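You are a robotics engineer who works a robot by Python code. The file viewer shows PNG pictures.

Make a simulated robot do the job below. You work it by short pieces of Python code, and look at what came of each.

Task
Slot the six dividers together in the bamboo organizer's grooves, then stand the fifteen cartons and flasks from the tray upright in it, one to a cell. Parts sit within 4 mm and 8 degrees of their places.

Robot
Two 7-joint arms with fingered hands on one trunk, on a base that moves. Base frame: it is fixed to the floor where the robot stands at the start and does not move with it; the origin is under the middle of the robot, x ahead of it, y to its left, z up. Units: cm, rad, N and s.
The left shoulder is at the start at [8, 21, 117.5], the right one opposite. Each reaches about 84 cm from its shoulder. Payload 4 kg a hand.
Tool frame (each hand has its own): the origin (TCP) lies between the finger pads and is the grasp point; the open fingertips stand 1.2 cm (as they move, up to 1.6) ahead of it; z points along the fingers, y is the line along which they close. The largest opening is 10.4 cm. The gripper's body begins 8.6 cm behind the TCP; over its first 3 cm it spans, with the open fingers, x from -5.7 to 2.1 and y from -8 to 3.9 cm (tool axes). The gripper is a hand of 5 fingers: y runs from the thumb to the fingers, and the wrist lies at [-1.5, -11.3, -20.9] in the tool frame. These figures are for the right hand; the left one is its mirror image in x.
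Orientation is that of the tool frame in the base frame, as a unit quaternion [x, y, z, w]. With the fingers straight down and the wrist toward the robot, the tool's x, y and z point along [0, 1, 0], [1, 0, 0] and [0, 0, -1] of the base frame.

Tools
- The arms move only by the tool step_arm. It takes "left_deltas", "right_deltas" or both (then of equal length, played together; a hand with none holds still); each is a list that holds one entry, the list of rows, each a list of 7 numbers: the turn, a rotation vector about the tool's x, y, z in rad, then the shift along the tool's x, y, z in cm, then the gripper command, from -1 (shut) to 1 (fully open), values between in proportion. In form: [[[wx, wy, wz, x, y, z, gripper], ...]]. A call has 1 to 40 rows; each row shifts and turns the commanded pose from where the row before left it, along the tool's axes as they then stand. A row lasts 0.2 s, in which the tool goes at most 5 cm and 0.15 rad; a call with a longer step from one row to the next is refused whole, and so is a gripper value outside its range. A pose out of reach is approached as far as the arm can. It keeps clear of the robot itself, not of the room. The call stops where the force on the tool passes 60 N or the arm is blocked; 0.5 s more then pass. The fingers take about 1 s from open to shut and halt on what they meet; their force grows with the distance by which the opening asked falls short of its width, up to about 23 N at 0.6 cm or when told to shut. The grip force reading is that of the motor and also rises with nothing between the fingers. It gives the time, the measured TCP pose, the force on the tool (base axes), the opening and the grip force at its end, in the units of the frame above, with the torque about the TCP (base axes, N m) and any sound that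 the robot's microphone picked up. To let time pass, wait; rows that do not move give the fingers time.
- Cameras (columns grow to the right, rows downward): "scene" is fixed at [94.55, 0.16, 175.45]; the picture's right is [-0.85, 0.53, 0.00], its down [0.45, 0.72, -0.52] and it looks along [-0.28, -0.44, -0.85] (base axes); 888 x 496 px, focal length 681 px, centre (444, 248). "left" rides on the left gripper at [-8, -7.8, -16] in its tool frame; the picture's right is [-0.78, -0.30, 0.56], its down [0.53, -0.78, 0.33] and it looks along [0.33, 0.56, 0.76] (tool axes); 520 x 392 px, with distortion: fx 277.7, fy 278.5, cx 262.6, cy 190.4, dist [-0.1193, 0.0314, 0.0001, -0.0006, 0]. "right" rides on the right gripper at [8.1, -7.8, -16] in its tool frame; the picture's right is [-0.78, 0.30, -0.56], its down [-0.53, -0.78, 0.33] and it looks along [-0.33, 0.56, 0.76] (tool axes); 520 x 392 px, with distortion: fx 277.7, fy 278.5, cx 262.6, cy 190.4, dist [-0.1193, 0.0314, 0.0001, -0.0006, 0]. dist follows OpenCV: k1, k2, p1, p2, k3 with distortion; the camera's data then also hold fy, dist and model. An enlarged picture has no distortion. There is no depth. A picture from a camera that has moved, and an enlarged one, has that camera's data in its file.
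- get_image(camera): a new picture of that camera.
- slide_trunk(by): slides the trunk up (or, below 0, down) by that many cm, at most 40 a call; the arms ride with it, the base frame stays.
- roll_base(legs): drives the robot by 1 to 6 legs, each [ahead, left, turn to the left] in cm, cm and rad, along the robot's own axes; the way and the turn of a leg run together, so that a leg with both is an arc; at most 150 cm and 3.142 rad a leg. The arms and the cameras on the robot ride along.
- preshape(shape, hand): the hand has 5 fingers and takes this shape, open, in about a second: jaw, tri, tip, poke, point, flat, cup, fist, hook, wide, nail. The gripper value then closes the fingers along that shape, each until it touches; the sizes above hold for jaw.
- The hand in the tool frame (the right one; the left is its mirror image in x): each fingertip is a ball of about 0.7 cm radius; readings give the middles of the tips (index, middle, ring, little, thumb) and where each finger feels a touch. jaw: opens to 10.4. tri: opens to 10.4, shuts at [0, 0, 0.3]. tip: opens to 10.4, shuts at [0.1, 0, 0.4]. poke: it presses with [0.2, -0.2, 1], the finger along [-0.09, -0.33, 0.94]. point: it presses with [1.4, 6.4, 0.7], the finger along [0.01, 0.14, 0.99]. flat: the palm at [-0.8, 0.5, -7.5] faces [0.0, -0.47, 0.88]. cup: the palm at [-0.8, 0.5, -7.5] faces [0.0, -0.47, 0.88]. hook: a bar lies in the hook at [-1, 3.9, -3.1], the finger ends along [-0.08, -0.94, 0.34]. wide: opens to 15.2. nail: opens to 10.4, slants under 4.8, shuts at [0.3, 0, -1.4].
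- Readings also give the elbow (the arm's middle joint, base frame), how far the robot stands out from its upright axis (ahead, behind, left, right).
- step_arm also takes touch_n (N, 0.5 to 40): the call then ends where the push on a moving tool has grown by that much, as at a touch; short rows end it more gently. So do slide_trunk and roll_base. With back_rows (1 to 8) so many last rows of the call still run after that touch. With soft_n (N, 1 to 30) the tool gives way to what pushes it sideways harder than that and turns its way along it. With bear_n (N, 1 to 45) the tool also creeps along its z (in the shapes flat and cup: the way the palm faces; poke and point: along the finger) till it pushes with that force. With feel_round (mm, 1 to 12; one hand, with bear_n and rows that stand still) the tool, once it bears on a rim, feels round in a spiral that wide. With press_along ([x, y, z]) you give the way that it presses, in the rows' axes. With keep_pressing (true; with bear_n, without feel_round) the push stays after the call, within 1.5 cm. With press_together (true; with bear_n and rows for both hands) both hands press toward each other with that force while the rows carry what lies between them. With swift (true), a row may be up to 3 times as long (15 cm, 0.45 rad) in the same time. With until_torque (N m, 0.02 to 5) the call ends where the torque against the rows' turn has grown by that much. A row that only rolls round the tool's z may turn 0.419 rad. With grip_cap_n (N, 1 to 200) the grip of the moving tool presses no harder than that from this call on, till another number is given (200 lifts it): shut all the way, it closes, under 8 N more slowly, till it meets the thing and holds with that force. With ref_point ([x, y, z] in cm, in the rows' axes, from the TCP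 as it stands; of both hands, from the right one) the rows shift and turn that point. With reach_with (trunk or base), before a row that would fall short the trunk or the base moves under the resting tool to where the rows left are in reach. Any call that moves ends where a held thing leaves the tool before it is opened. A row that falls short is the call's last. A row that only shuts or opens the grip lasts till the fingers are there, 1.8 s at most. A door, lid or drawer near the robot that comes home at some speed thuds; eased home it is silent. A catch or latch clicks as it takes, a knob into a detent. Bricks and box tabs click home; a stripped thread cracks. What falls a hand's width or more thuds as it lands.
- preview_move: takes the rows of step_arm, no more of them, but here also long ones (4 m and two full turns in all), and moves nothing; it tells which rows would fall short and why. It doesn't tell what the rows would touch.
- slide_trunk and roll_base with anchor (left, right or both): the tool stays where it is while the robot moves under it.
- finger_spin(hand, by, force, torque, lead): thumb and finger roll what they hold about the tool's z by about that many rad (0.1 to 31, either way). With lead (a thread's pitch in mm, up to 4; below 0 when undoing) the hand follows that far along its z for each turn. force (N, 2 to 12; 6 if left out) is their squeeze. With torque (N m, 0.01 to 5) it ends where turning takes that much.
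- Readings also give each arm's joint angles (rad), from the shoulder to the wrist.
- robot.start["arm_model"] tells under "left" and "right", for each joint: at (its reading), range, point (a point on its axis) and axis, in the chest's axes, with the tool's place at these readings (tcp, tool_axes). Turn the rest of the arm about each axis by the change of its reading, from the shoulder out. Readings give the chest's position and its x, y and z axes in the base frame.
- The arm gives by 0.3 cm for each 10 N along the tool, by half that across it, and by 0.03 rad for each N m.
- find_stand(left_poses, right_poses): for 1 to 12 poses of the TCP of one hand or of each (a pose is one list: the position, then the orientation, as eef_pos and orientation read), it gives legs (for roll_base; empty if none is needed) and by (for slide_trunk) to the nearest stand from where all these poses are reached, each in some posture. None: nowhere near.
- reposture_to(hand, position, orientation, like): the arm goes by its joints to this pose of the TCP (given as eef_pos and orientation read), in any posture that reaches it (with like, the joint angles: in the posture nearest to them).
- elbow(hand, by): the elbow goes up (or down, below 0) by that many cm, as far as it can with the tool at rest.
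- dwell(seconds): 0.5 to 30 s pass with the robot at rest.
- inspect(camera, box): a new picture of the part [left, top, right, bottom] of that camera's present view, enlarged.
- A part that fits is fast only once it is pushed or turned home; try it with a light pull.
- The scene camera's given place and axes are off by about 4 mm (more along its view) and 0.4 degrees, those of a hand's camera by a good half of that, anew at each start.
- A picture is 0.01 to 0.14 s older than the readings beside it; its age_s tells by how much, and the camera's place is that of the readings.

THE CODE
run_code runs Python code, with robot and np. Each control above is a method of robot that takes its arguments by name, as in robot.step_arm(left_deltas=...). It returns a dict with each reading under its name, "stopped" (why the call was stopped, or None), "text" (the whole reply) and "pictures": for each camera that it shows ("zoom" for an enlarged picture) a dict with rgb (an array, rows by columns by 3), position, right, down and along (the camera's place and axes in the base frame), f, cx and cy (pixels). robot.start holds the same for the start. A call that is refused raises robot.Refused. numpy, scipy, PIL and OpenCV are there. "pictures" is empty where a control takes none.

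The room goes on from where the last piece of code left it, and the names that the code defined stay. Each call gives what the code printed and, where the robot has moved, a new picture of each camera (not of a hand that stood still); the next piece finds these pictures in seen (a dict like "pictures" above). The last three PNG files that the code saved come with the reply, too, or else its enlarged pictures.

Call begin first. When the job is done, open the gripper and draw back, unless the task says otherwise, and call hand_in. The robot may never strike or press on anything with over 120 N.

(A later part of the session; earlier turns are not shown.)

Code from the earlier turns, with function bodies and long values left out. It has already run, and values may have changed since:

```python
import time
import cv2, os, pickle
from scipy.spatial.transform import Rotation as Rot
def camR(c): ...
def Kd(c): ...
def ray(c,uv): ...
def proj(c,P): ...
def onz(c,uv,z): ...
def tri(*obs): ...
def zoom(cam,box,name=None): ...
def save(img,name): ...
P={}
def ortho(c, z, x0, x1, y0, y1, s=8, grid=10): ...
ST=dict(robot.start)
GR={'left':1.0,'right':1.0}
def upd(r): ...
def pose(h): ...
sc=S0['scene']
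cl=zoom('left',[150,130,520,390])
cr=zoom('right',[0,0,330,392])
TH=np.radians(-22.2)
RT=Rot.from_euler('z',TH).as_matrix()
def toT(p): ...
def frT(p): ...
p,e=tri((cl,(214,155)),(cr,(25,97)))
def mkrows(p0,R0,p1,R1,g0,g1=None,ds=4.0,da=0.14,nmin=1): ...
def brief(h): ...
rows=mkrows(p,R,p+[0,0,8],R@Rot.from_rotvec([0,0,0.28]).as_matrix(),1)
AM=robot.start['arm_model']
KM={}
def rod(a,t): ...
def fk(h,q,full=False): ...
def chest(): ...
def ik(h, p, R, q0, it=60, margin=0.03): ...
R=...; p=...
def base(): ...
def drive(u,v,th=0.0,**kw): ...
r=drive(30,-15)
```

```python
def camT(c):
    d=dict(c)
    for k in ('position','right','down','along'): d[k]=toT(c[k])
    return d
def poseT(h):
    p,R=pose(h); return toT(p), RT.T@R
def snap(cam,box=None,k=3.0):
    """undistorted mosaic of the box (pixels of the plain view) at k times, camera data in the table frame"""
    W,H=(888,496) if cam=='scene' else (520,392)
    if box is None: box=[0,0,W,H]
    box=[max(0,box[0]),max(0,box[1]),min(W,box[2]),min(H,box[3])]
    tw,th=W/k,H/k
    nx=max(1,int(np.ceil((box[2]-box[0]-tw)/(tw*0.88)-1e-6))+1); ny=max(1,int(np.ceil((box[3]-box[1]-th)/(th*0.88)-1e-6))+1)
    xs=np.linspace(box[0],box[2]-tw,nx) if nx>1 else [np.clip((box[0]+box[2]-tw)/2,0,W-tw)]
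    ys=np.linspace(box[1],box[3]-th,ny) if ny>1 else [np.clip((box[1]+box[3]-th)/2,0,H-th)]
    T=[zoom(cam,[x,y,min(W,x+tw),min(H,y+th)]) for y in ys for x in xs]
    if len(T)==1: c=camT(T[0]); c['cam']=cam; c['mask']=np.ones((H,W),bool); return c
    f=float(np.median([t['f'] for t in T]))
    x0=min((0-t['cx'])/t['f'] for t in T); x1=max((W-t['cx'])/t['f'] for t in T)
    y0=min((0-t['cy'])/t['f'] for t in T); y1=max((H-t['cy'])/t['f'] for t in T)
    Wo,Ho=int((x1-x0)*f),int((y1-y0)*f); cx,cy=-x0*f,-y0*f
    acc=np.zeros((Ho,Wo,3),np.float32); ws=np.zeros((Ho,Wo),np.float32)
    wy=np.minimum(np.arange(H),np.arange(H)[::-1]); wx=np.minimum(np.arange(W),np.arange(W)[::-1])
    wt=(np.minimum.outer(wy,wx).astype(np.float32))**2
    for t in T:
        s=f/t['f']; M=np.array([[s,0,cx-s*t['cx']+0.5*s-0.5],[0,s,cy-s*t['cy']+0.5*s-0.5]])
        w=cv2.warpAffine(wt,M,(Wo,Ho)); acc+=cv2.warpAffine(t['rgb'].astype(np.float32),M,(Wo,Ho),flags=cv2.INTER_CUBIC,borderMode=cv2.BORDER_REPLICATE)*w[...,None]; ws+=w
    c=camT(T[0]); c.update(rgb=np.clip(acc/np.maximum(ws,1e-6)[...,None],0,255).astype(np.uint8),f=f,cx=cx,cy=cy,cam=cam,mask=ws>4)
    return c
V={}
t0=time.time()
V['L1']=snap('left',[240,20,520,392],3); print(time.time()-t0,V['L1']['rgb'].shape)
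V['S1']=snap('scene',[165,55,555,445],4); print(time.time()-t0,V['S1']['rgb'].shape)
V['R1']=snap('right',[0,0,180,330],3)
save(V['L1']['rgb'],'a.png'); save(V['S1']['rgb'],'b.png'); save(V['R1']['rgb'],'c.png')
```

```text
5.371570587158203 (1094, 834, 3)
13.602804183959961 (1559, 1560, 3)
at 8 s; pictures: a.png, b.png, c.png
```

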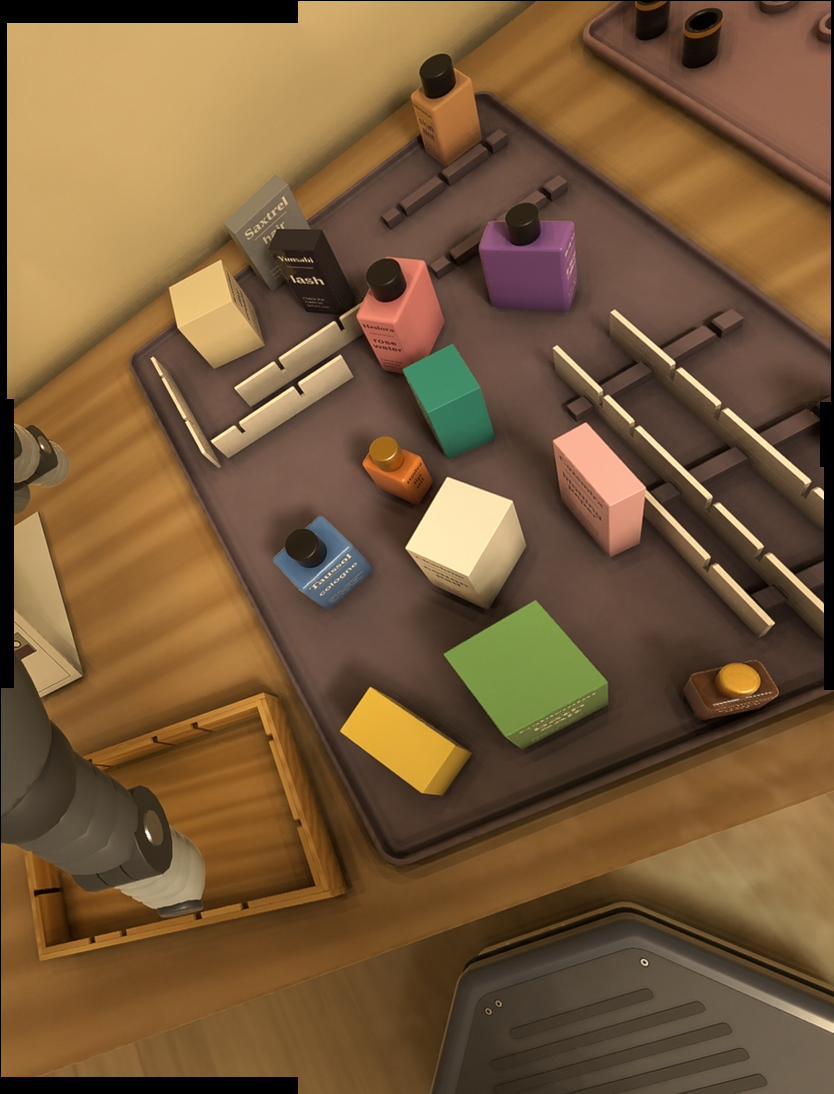

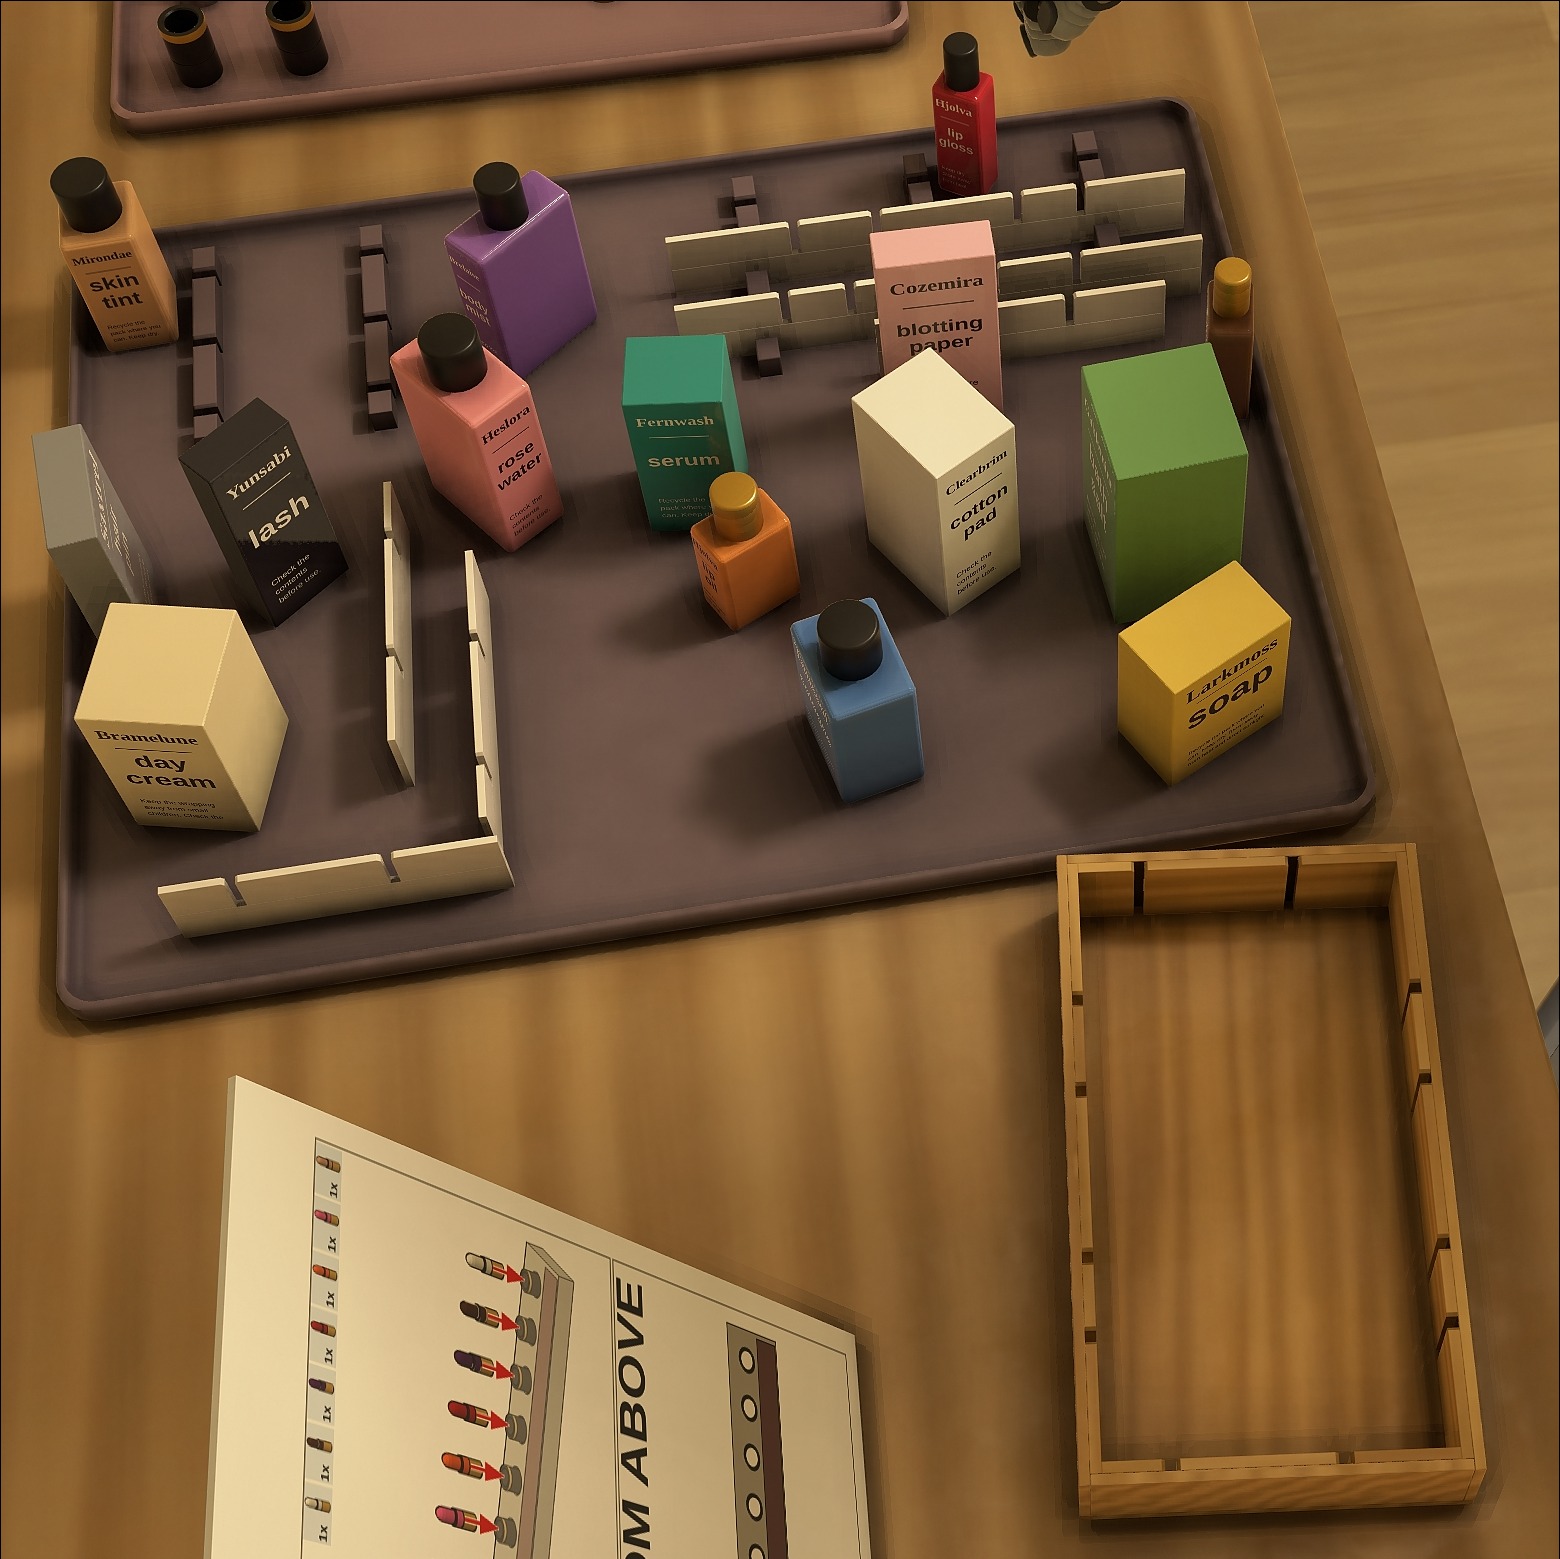

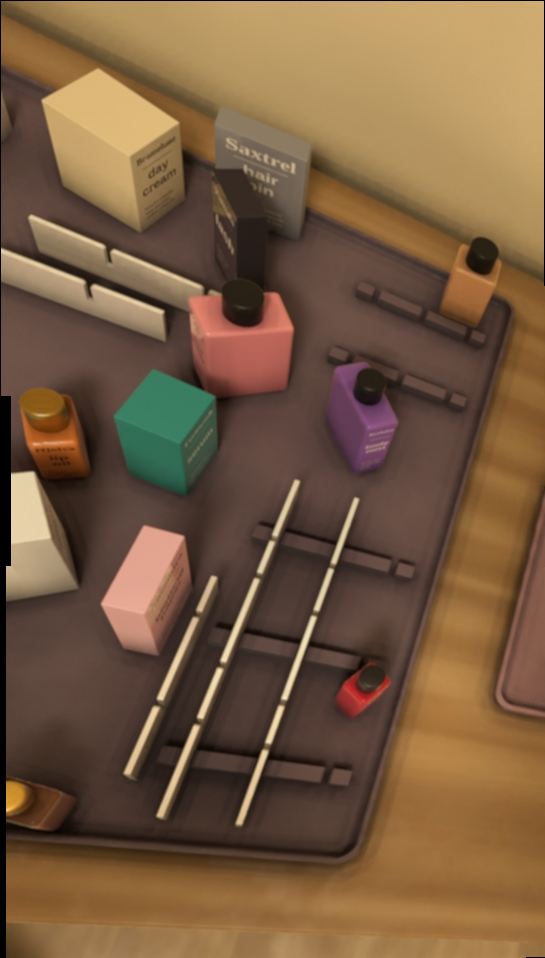

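```python
R0=np.array([[0,1,0],[1,0,0],[0,0,-1.]]).T
def Rz(d): return Rot.from_euler('z',d,degrees=True).as_matrix()
def Ry(d): return Rot.from_euler('y',d,degrees=True).as_matrix()
def Rx(d): return Rot.from_euler('x',d,degrees=True).as_matrix()
def Rd(yaw=0,pitch=0,roll=0):
    """fingers down; yaw about z; pitch>0 swings the fingertips toward tool +y; roll about tool y"""
    return Rz(yaw)@R0@Rx(-pitch)@Ry(roll)
def ang(Ra,Rb): return np.degrees(np.linalg.norm(Rot.from_matrix(Ra.T@Rb).as_rotvec()))
def path_rows(h,wps,g=None,ds=4.0,da=0.14):
    p,R=poseT(h); g=GR[h] if g is None else g; rows=[]
    for (p1,R1) in wps:
        p1=np.asarray(p1,float); R1=R if R1 is None else R1
        rows+=mkrows(p,R,p1,R1,g,ds=ds,da=da); p,R=p1,R1
    return rows
def step(h,rows,**kw):
    for i in range(0,len(rows),40):
        r=upd(robot.step_arm(**{h+'_deltas':[rows[i:i+40]]},**kw))
        GR[h]=rows[min(i+39,len(rows)-1)][6]
        if r['stopped']: print('STOPPED',r['stopped']); break
    ex=[l for l in r['text'].split('\n') if not l.startswith(('time_s','left_','right_','trunk travel','robot x','stands out','chest','left joints','right joints','at '))]
    if ex: print('  >>',' | '.join(ex))
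    return r
def prev(h,wps,g=None):
    rows=path_rows(h,wps,g,ds=8,da=0.25)
    t=robot.preview_move(**{h+'_deltas':[rows[:40]]})['text']
    return '\n'.join(l for l in t.split('\n') if 'fingertips at' not in l)
def goto(h,p1,R1=None,g=None,ds=4.0,da=0.14,check=True,fix=0,**kw):
    p,R=poseT(h); R1=R if R1 is None else R1
    if check:
        t=prev(h,[(p1,R1)],g)
        if not t.startswith('every row'): raise RuntimeError('preview: '+t)
    r=step(h,path_rows(h,[(p1,R1)],g,ds,da),**kw)
    for i in range(fix):
        p,R=poseT(h)
        if r['stopped'] or (np.linalg.norm(p-p1)<0.04 and ang(R,R1)<0.25): break
        r=step(h,path_rows(h,[(p1,R1)],g,ds,da))
    p,R=poseT(h); print('%s at %s err %s %.2fdeg F=%s w=%.2f'%(h,np.round(p,2),np.round(p-p1,2),ang(R,R1),np.round(toT(ST[h+'_contact_force']),1),ST[h+'_gripper_width']))
    return r
print(poseT('left'),poseT('right'))
goto('left',[88,-14,108],Rd(0),fix=0)
V['L2']=snap('left',[150,0,520,392],3)
goto('right',[80,-58,112],Rd(0),fix=0)
V['R2']=snap('right',[0,0,330,392],3)
save(V['L2']['rgb'],'a.png'); save(V['R2']['rgb'],'b.png')
```

```text
(array([ 72.691, -21.682, 122.33 ]), array([[ 0.002,  1.   , -0.003],
       [ 1.   , -0.002,  0.002],
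       [ 0.002, -0.003, -1.   ]])) (array([ 71.225, -59.164, 125.93 ]), array([[ 0.276,  0.961,  0.   ],
       [ 0.961, -0.276,  0.   ],
       [ 0.   ,  0.   , -1.   ]]))
left at [ 87.83 -13.81 108.01] err [-0.17  0.19  0.01] 0.27deg F=[-0.   0.3 -0.5] w=10.37
right at [ 79.98 -57.74 111.75] err [-0.02  0.26 -0.25] 0.47deg F=[ 0.   0.  -0.2] w=10.38
at 12 s; pictures: scene, right, left, a.png, b.png
```

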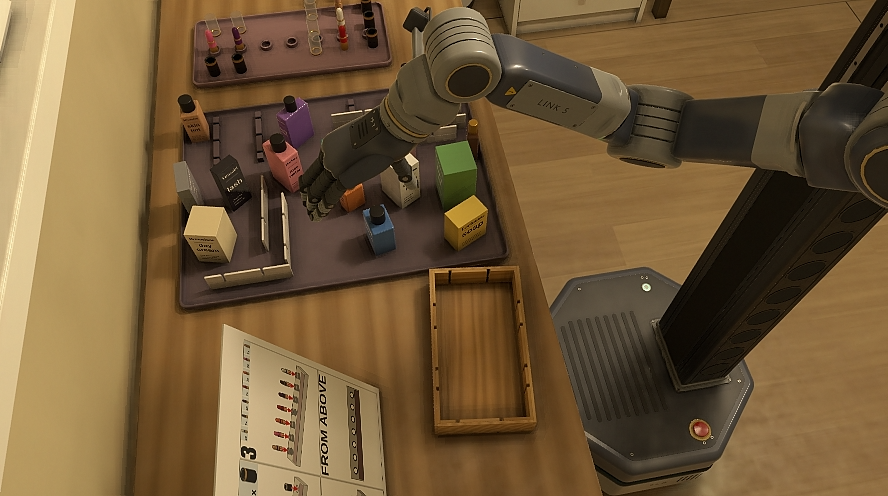

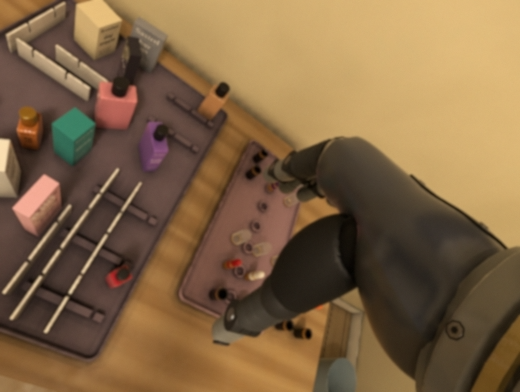

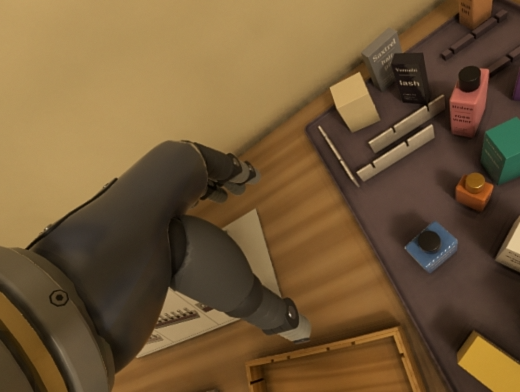

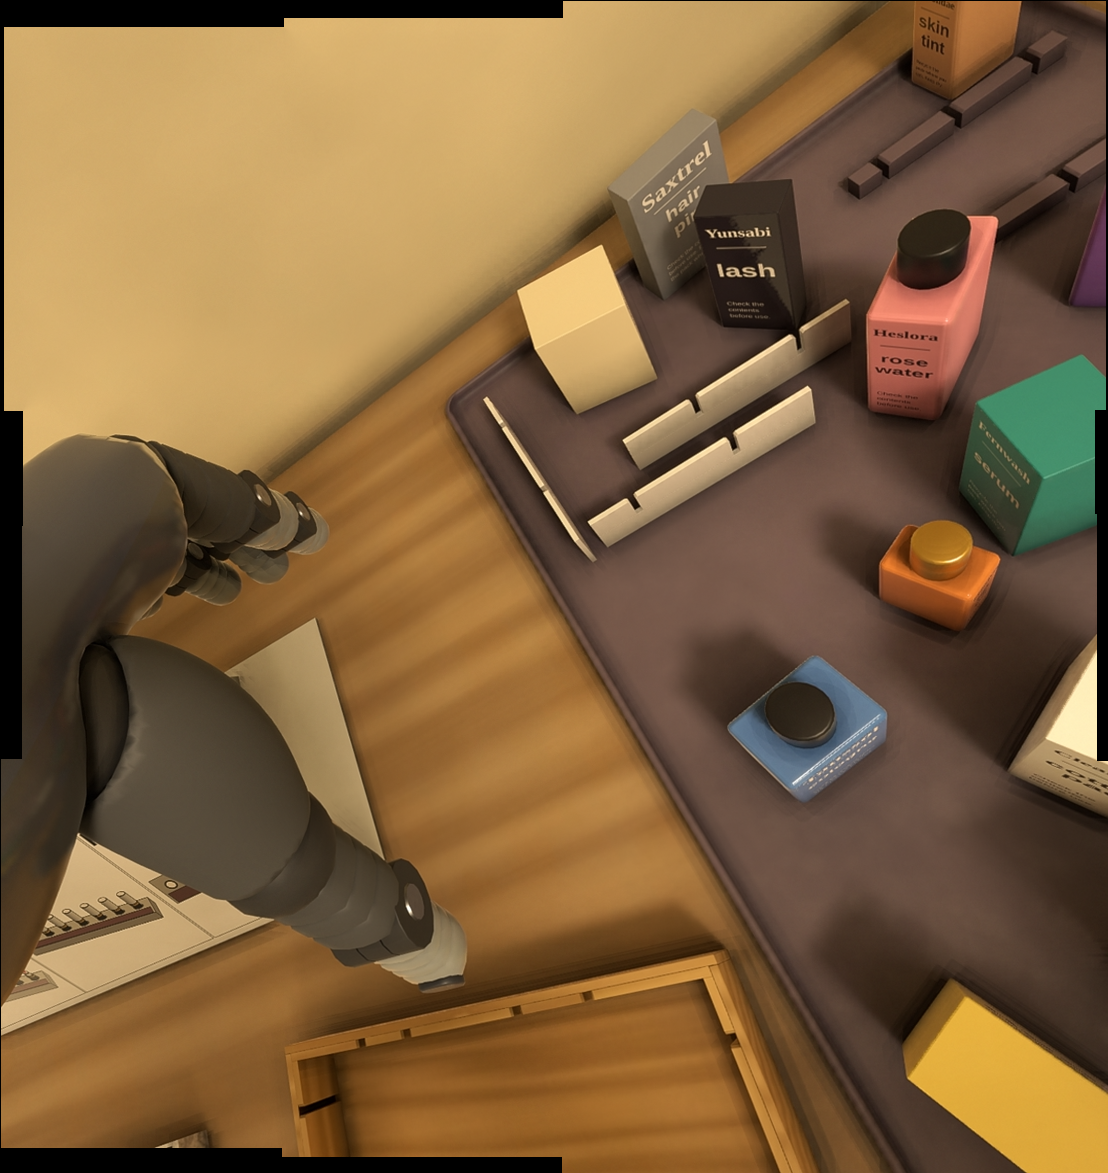

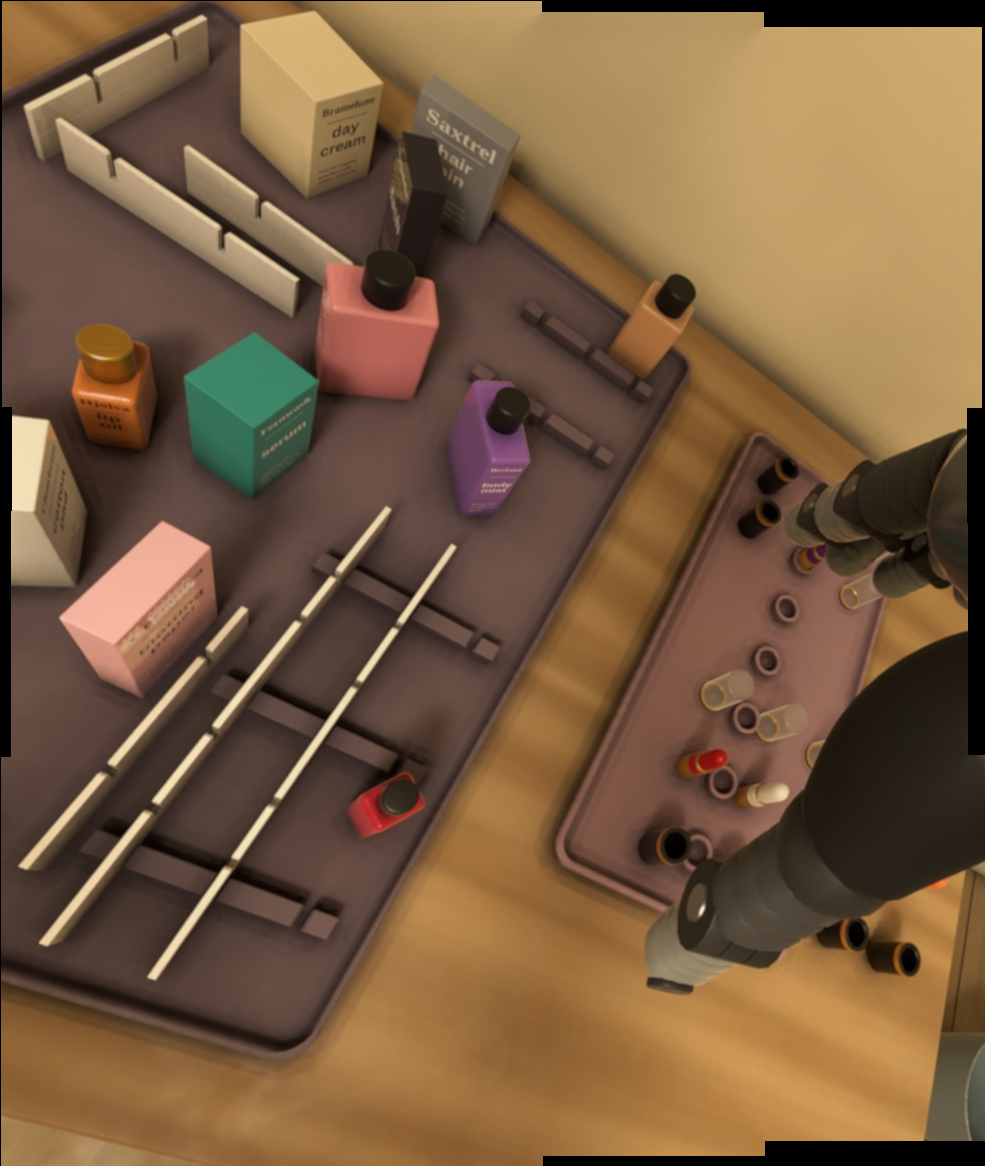

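```python
goto('left',[78,10,98],Rd(0))
V['L3']=snap('left',[200,60,520,392],3)
goto('right',[92,-44,105],Rd(0))
V['R3']=snap('right',[0,0,330,392],3)
goto('left',[70,12,98],Rd(-40,0,0))
V['L4']=snap('left',[200,60,520,392],3)
save(V['L3']['rgb'],'a.png'); save(V['R3']['rgb'],'b.png'); save(V['L4']['rgb'],'c.png')
```

```text
left at [78.13 10.17 97.74] err [ 0.13  0.17 -0.26] 0.50deg F=[-0.2  0.3 -0.3] w=10.37
right at [ 91.89 -43.87 104.83] err [-0.11  0.13 -0.17] 0.26deg F=[-0.2  0.2 -0.4] w=10.38
left at [70.09 11.66 98.02] err [ 0.09 -0.34  0.02] 0.39deg F=[-0.9  0.5  0.5] w=10.37
at 18 s; pictures: scene, right, left, a.png, b.png, c.png
```

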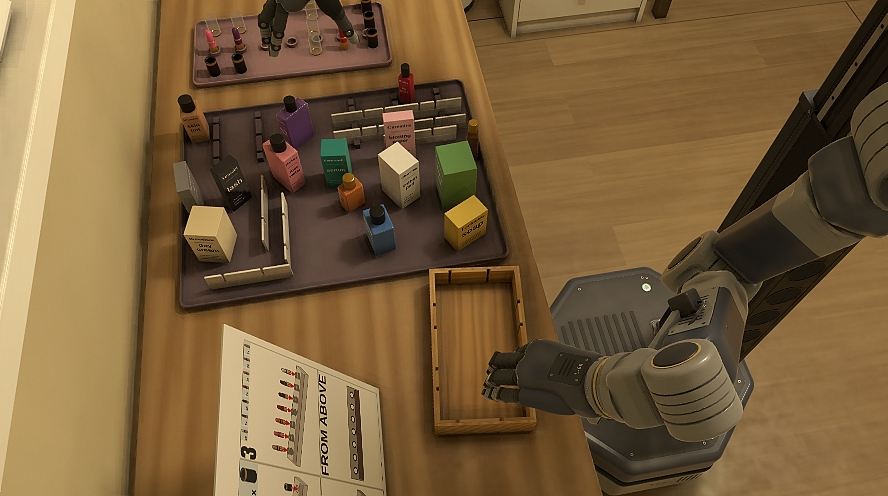

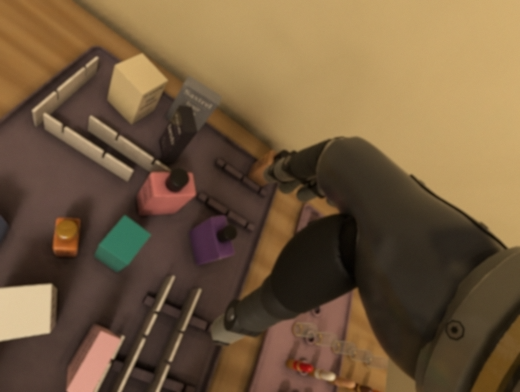

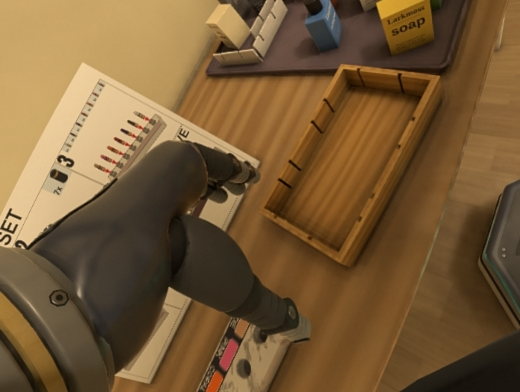

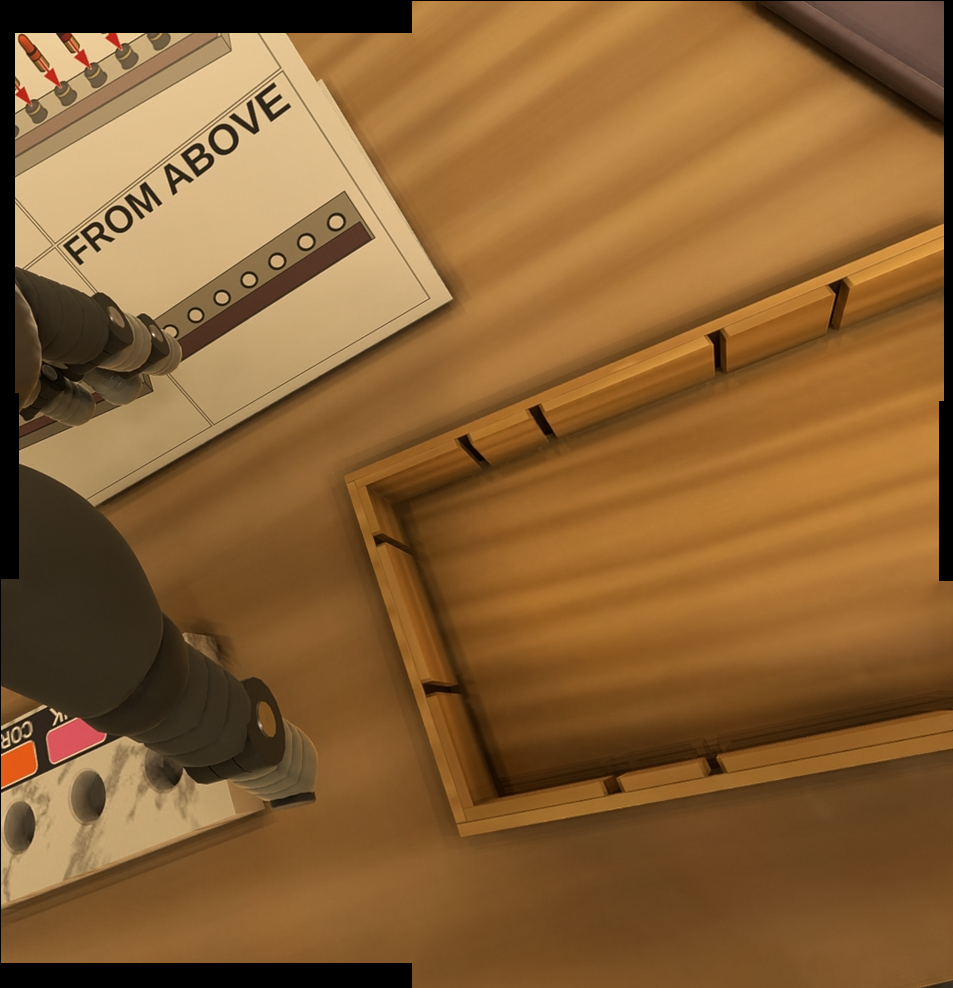

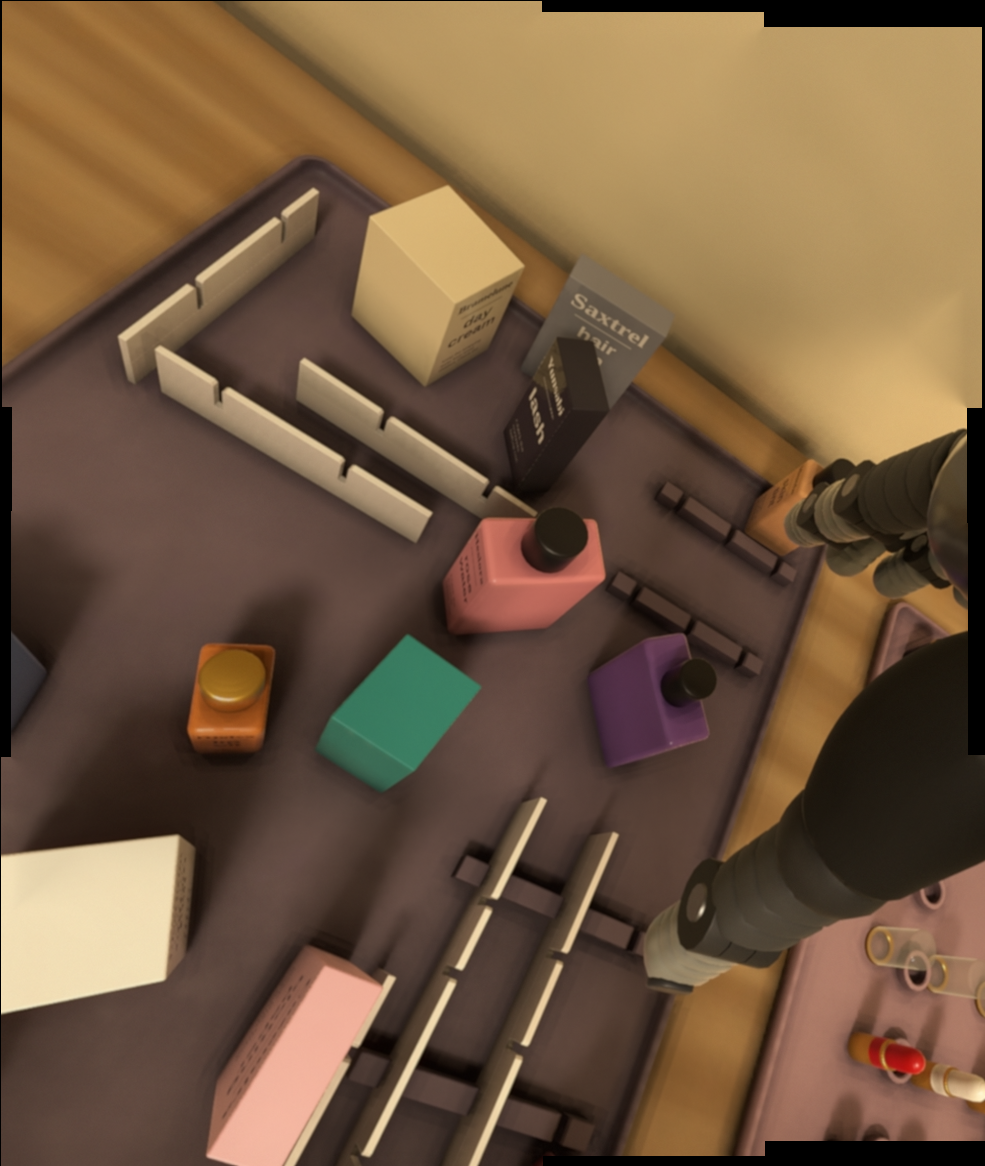

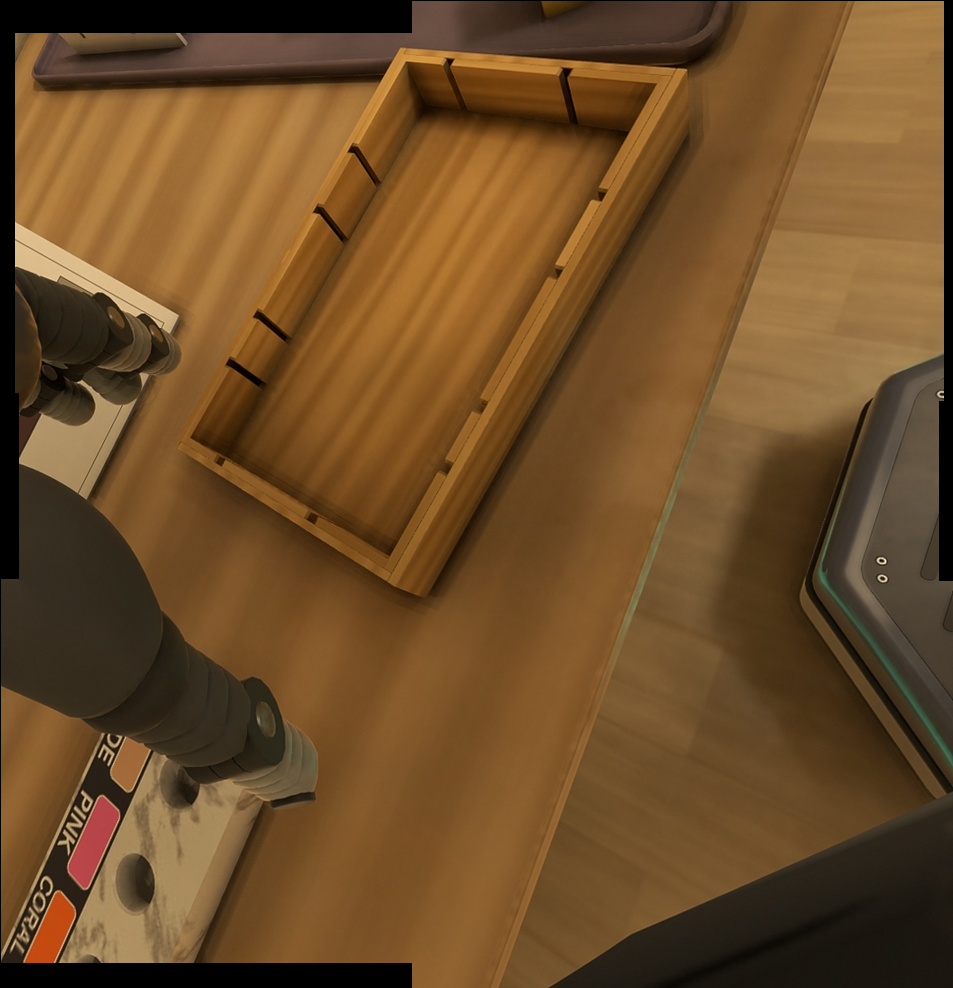

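```python
def elb(): return {h:np.round(toT(ST[h+'_elbow']),0) for h in ('left','right')}
print(elb(),ST['left_joint angles'],ST['right_joint angles'])
goto('left',[84,2,104],Rd(10,0,0)); print(elb())
V['L5']=snap('left',[200,60,520,392],3)
goto('right',[76,-40,106],Rd(35)); print(elb())
V['R4']=snap('right',[0,0,330,392],3)
goto('left',[80,14,112],Rd(0,0,0)); print(elb())
goto('right',[78,-16,104],Rd(0)); print(elb())
V['R5']=snap('right',[0,0,330,392],3)
save(V['L5']['rgb'],'a.png'); save(V['R4']['rgb'],'b.png'); save(V['R5']['rgb'],'c.png')
```

```text
{'left': array([ 47.,   2., 101.]), 'right': array([ 55., -56., 115.])} [-0.272, 0.342, 0.956, 1.977, 0.396, -2.014, -1.168] [0.822, 1.079, -1.065, 1.407, 0.754, -1.312, 0.33]
left at [ 83.92   2.13 104.08] err [-0.08  0.13  0.08] 0.37deg F=[ 0.2 -0.4  0.2] w=10.37
{'left': array([ 51.,  -5., 104.]), 'right': array([ 55., -56., 115.])}
right at [ 75.95 -40.2  105.93] err [-0.05 -0.2  -0.07] 0.78deg F=[-0.4 -0.4 -0.4] w=10.38
{'left': array([ 51.,  -6., 105.]), 'right': array([ 44., -58., 110.])}
left at [ 80.06  14.09 111.9 ] err [ 0.06  0.09 -0.1 ] 0.49deg F=[-0.2 -0.4  0.3] w=10.37
{'left': array([ 60.,  -1., 110.]), 'right': array([ 45., -59., 110.])}
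right at [ 78.25 -16.03 104.02] err [ 0.25 -0.03  0.02] 0.34deg F=[0.  0.4 0.5] w=10.38
{'left': array([ 60.,  -1., 110.]), 'right': array([ 61., -44., 112.])}
at 25 s; pictures: scene, right, left, a.png, b.png, c.png
```

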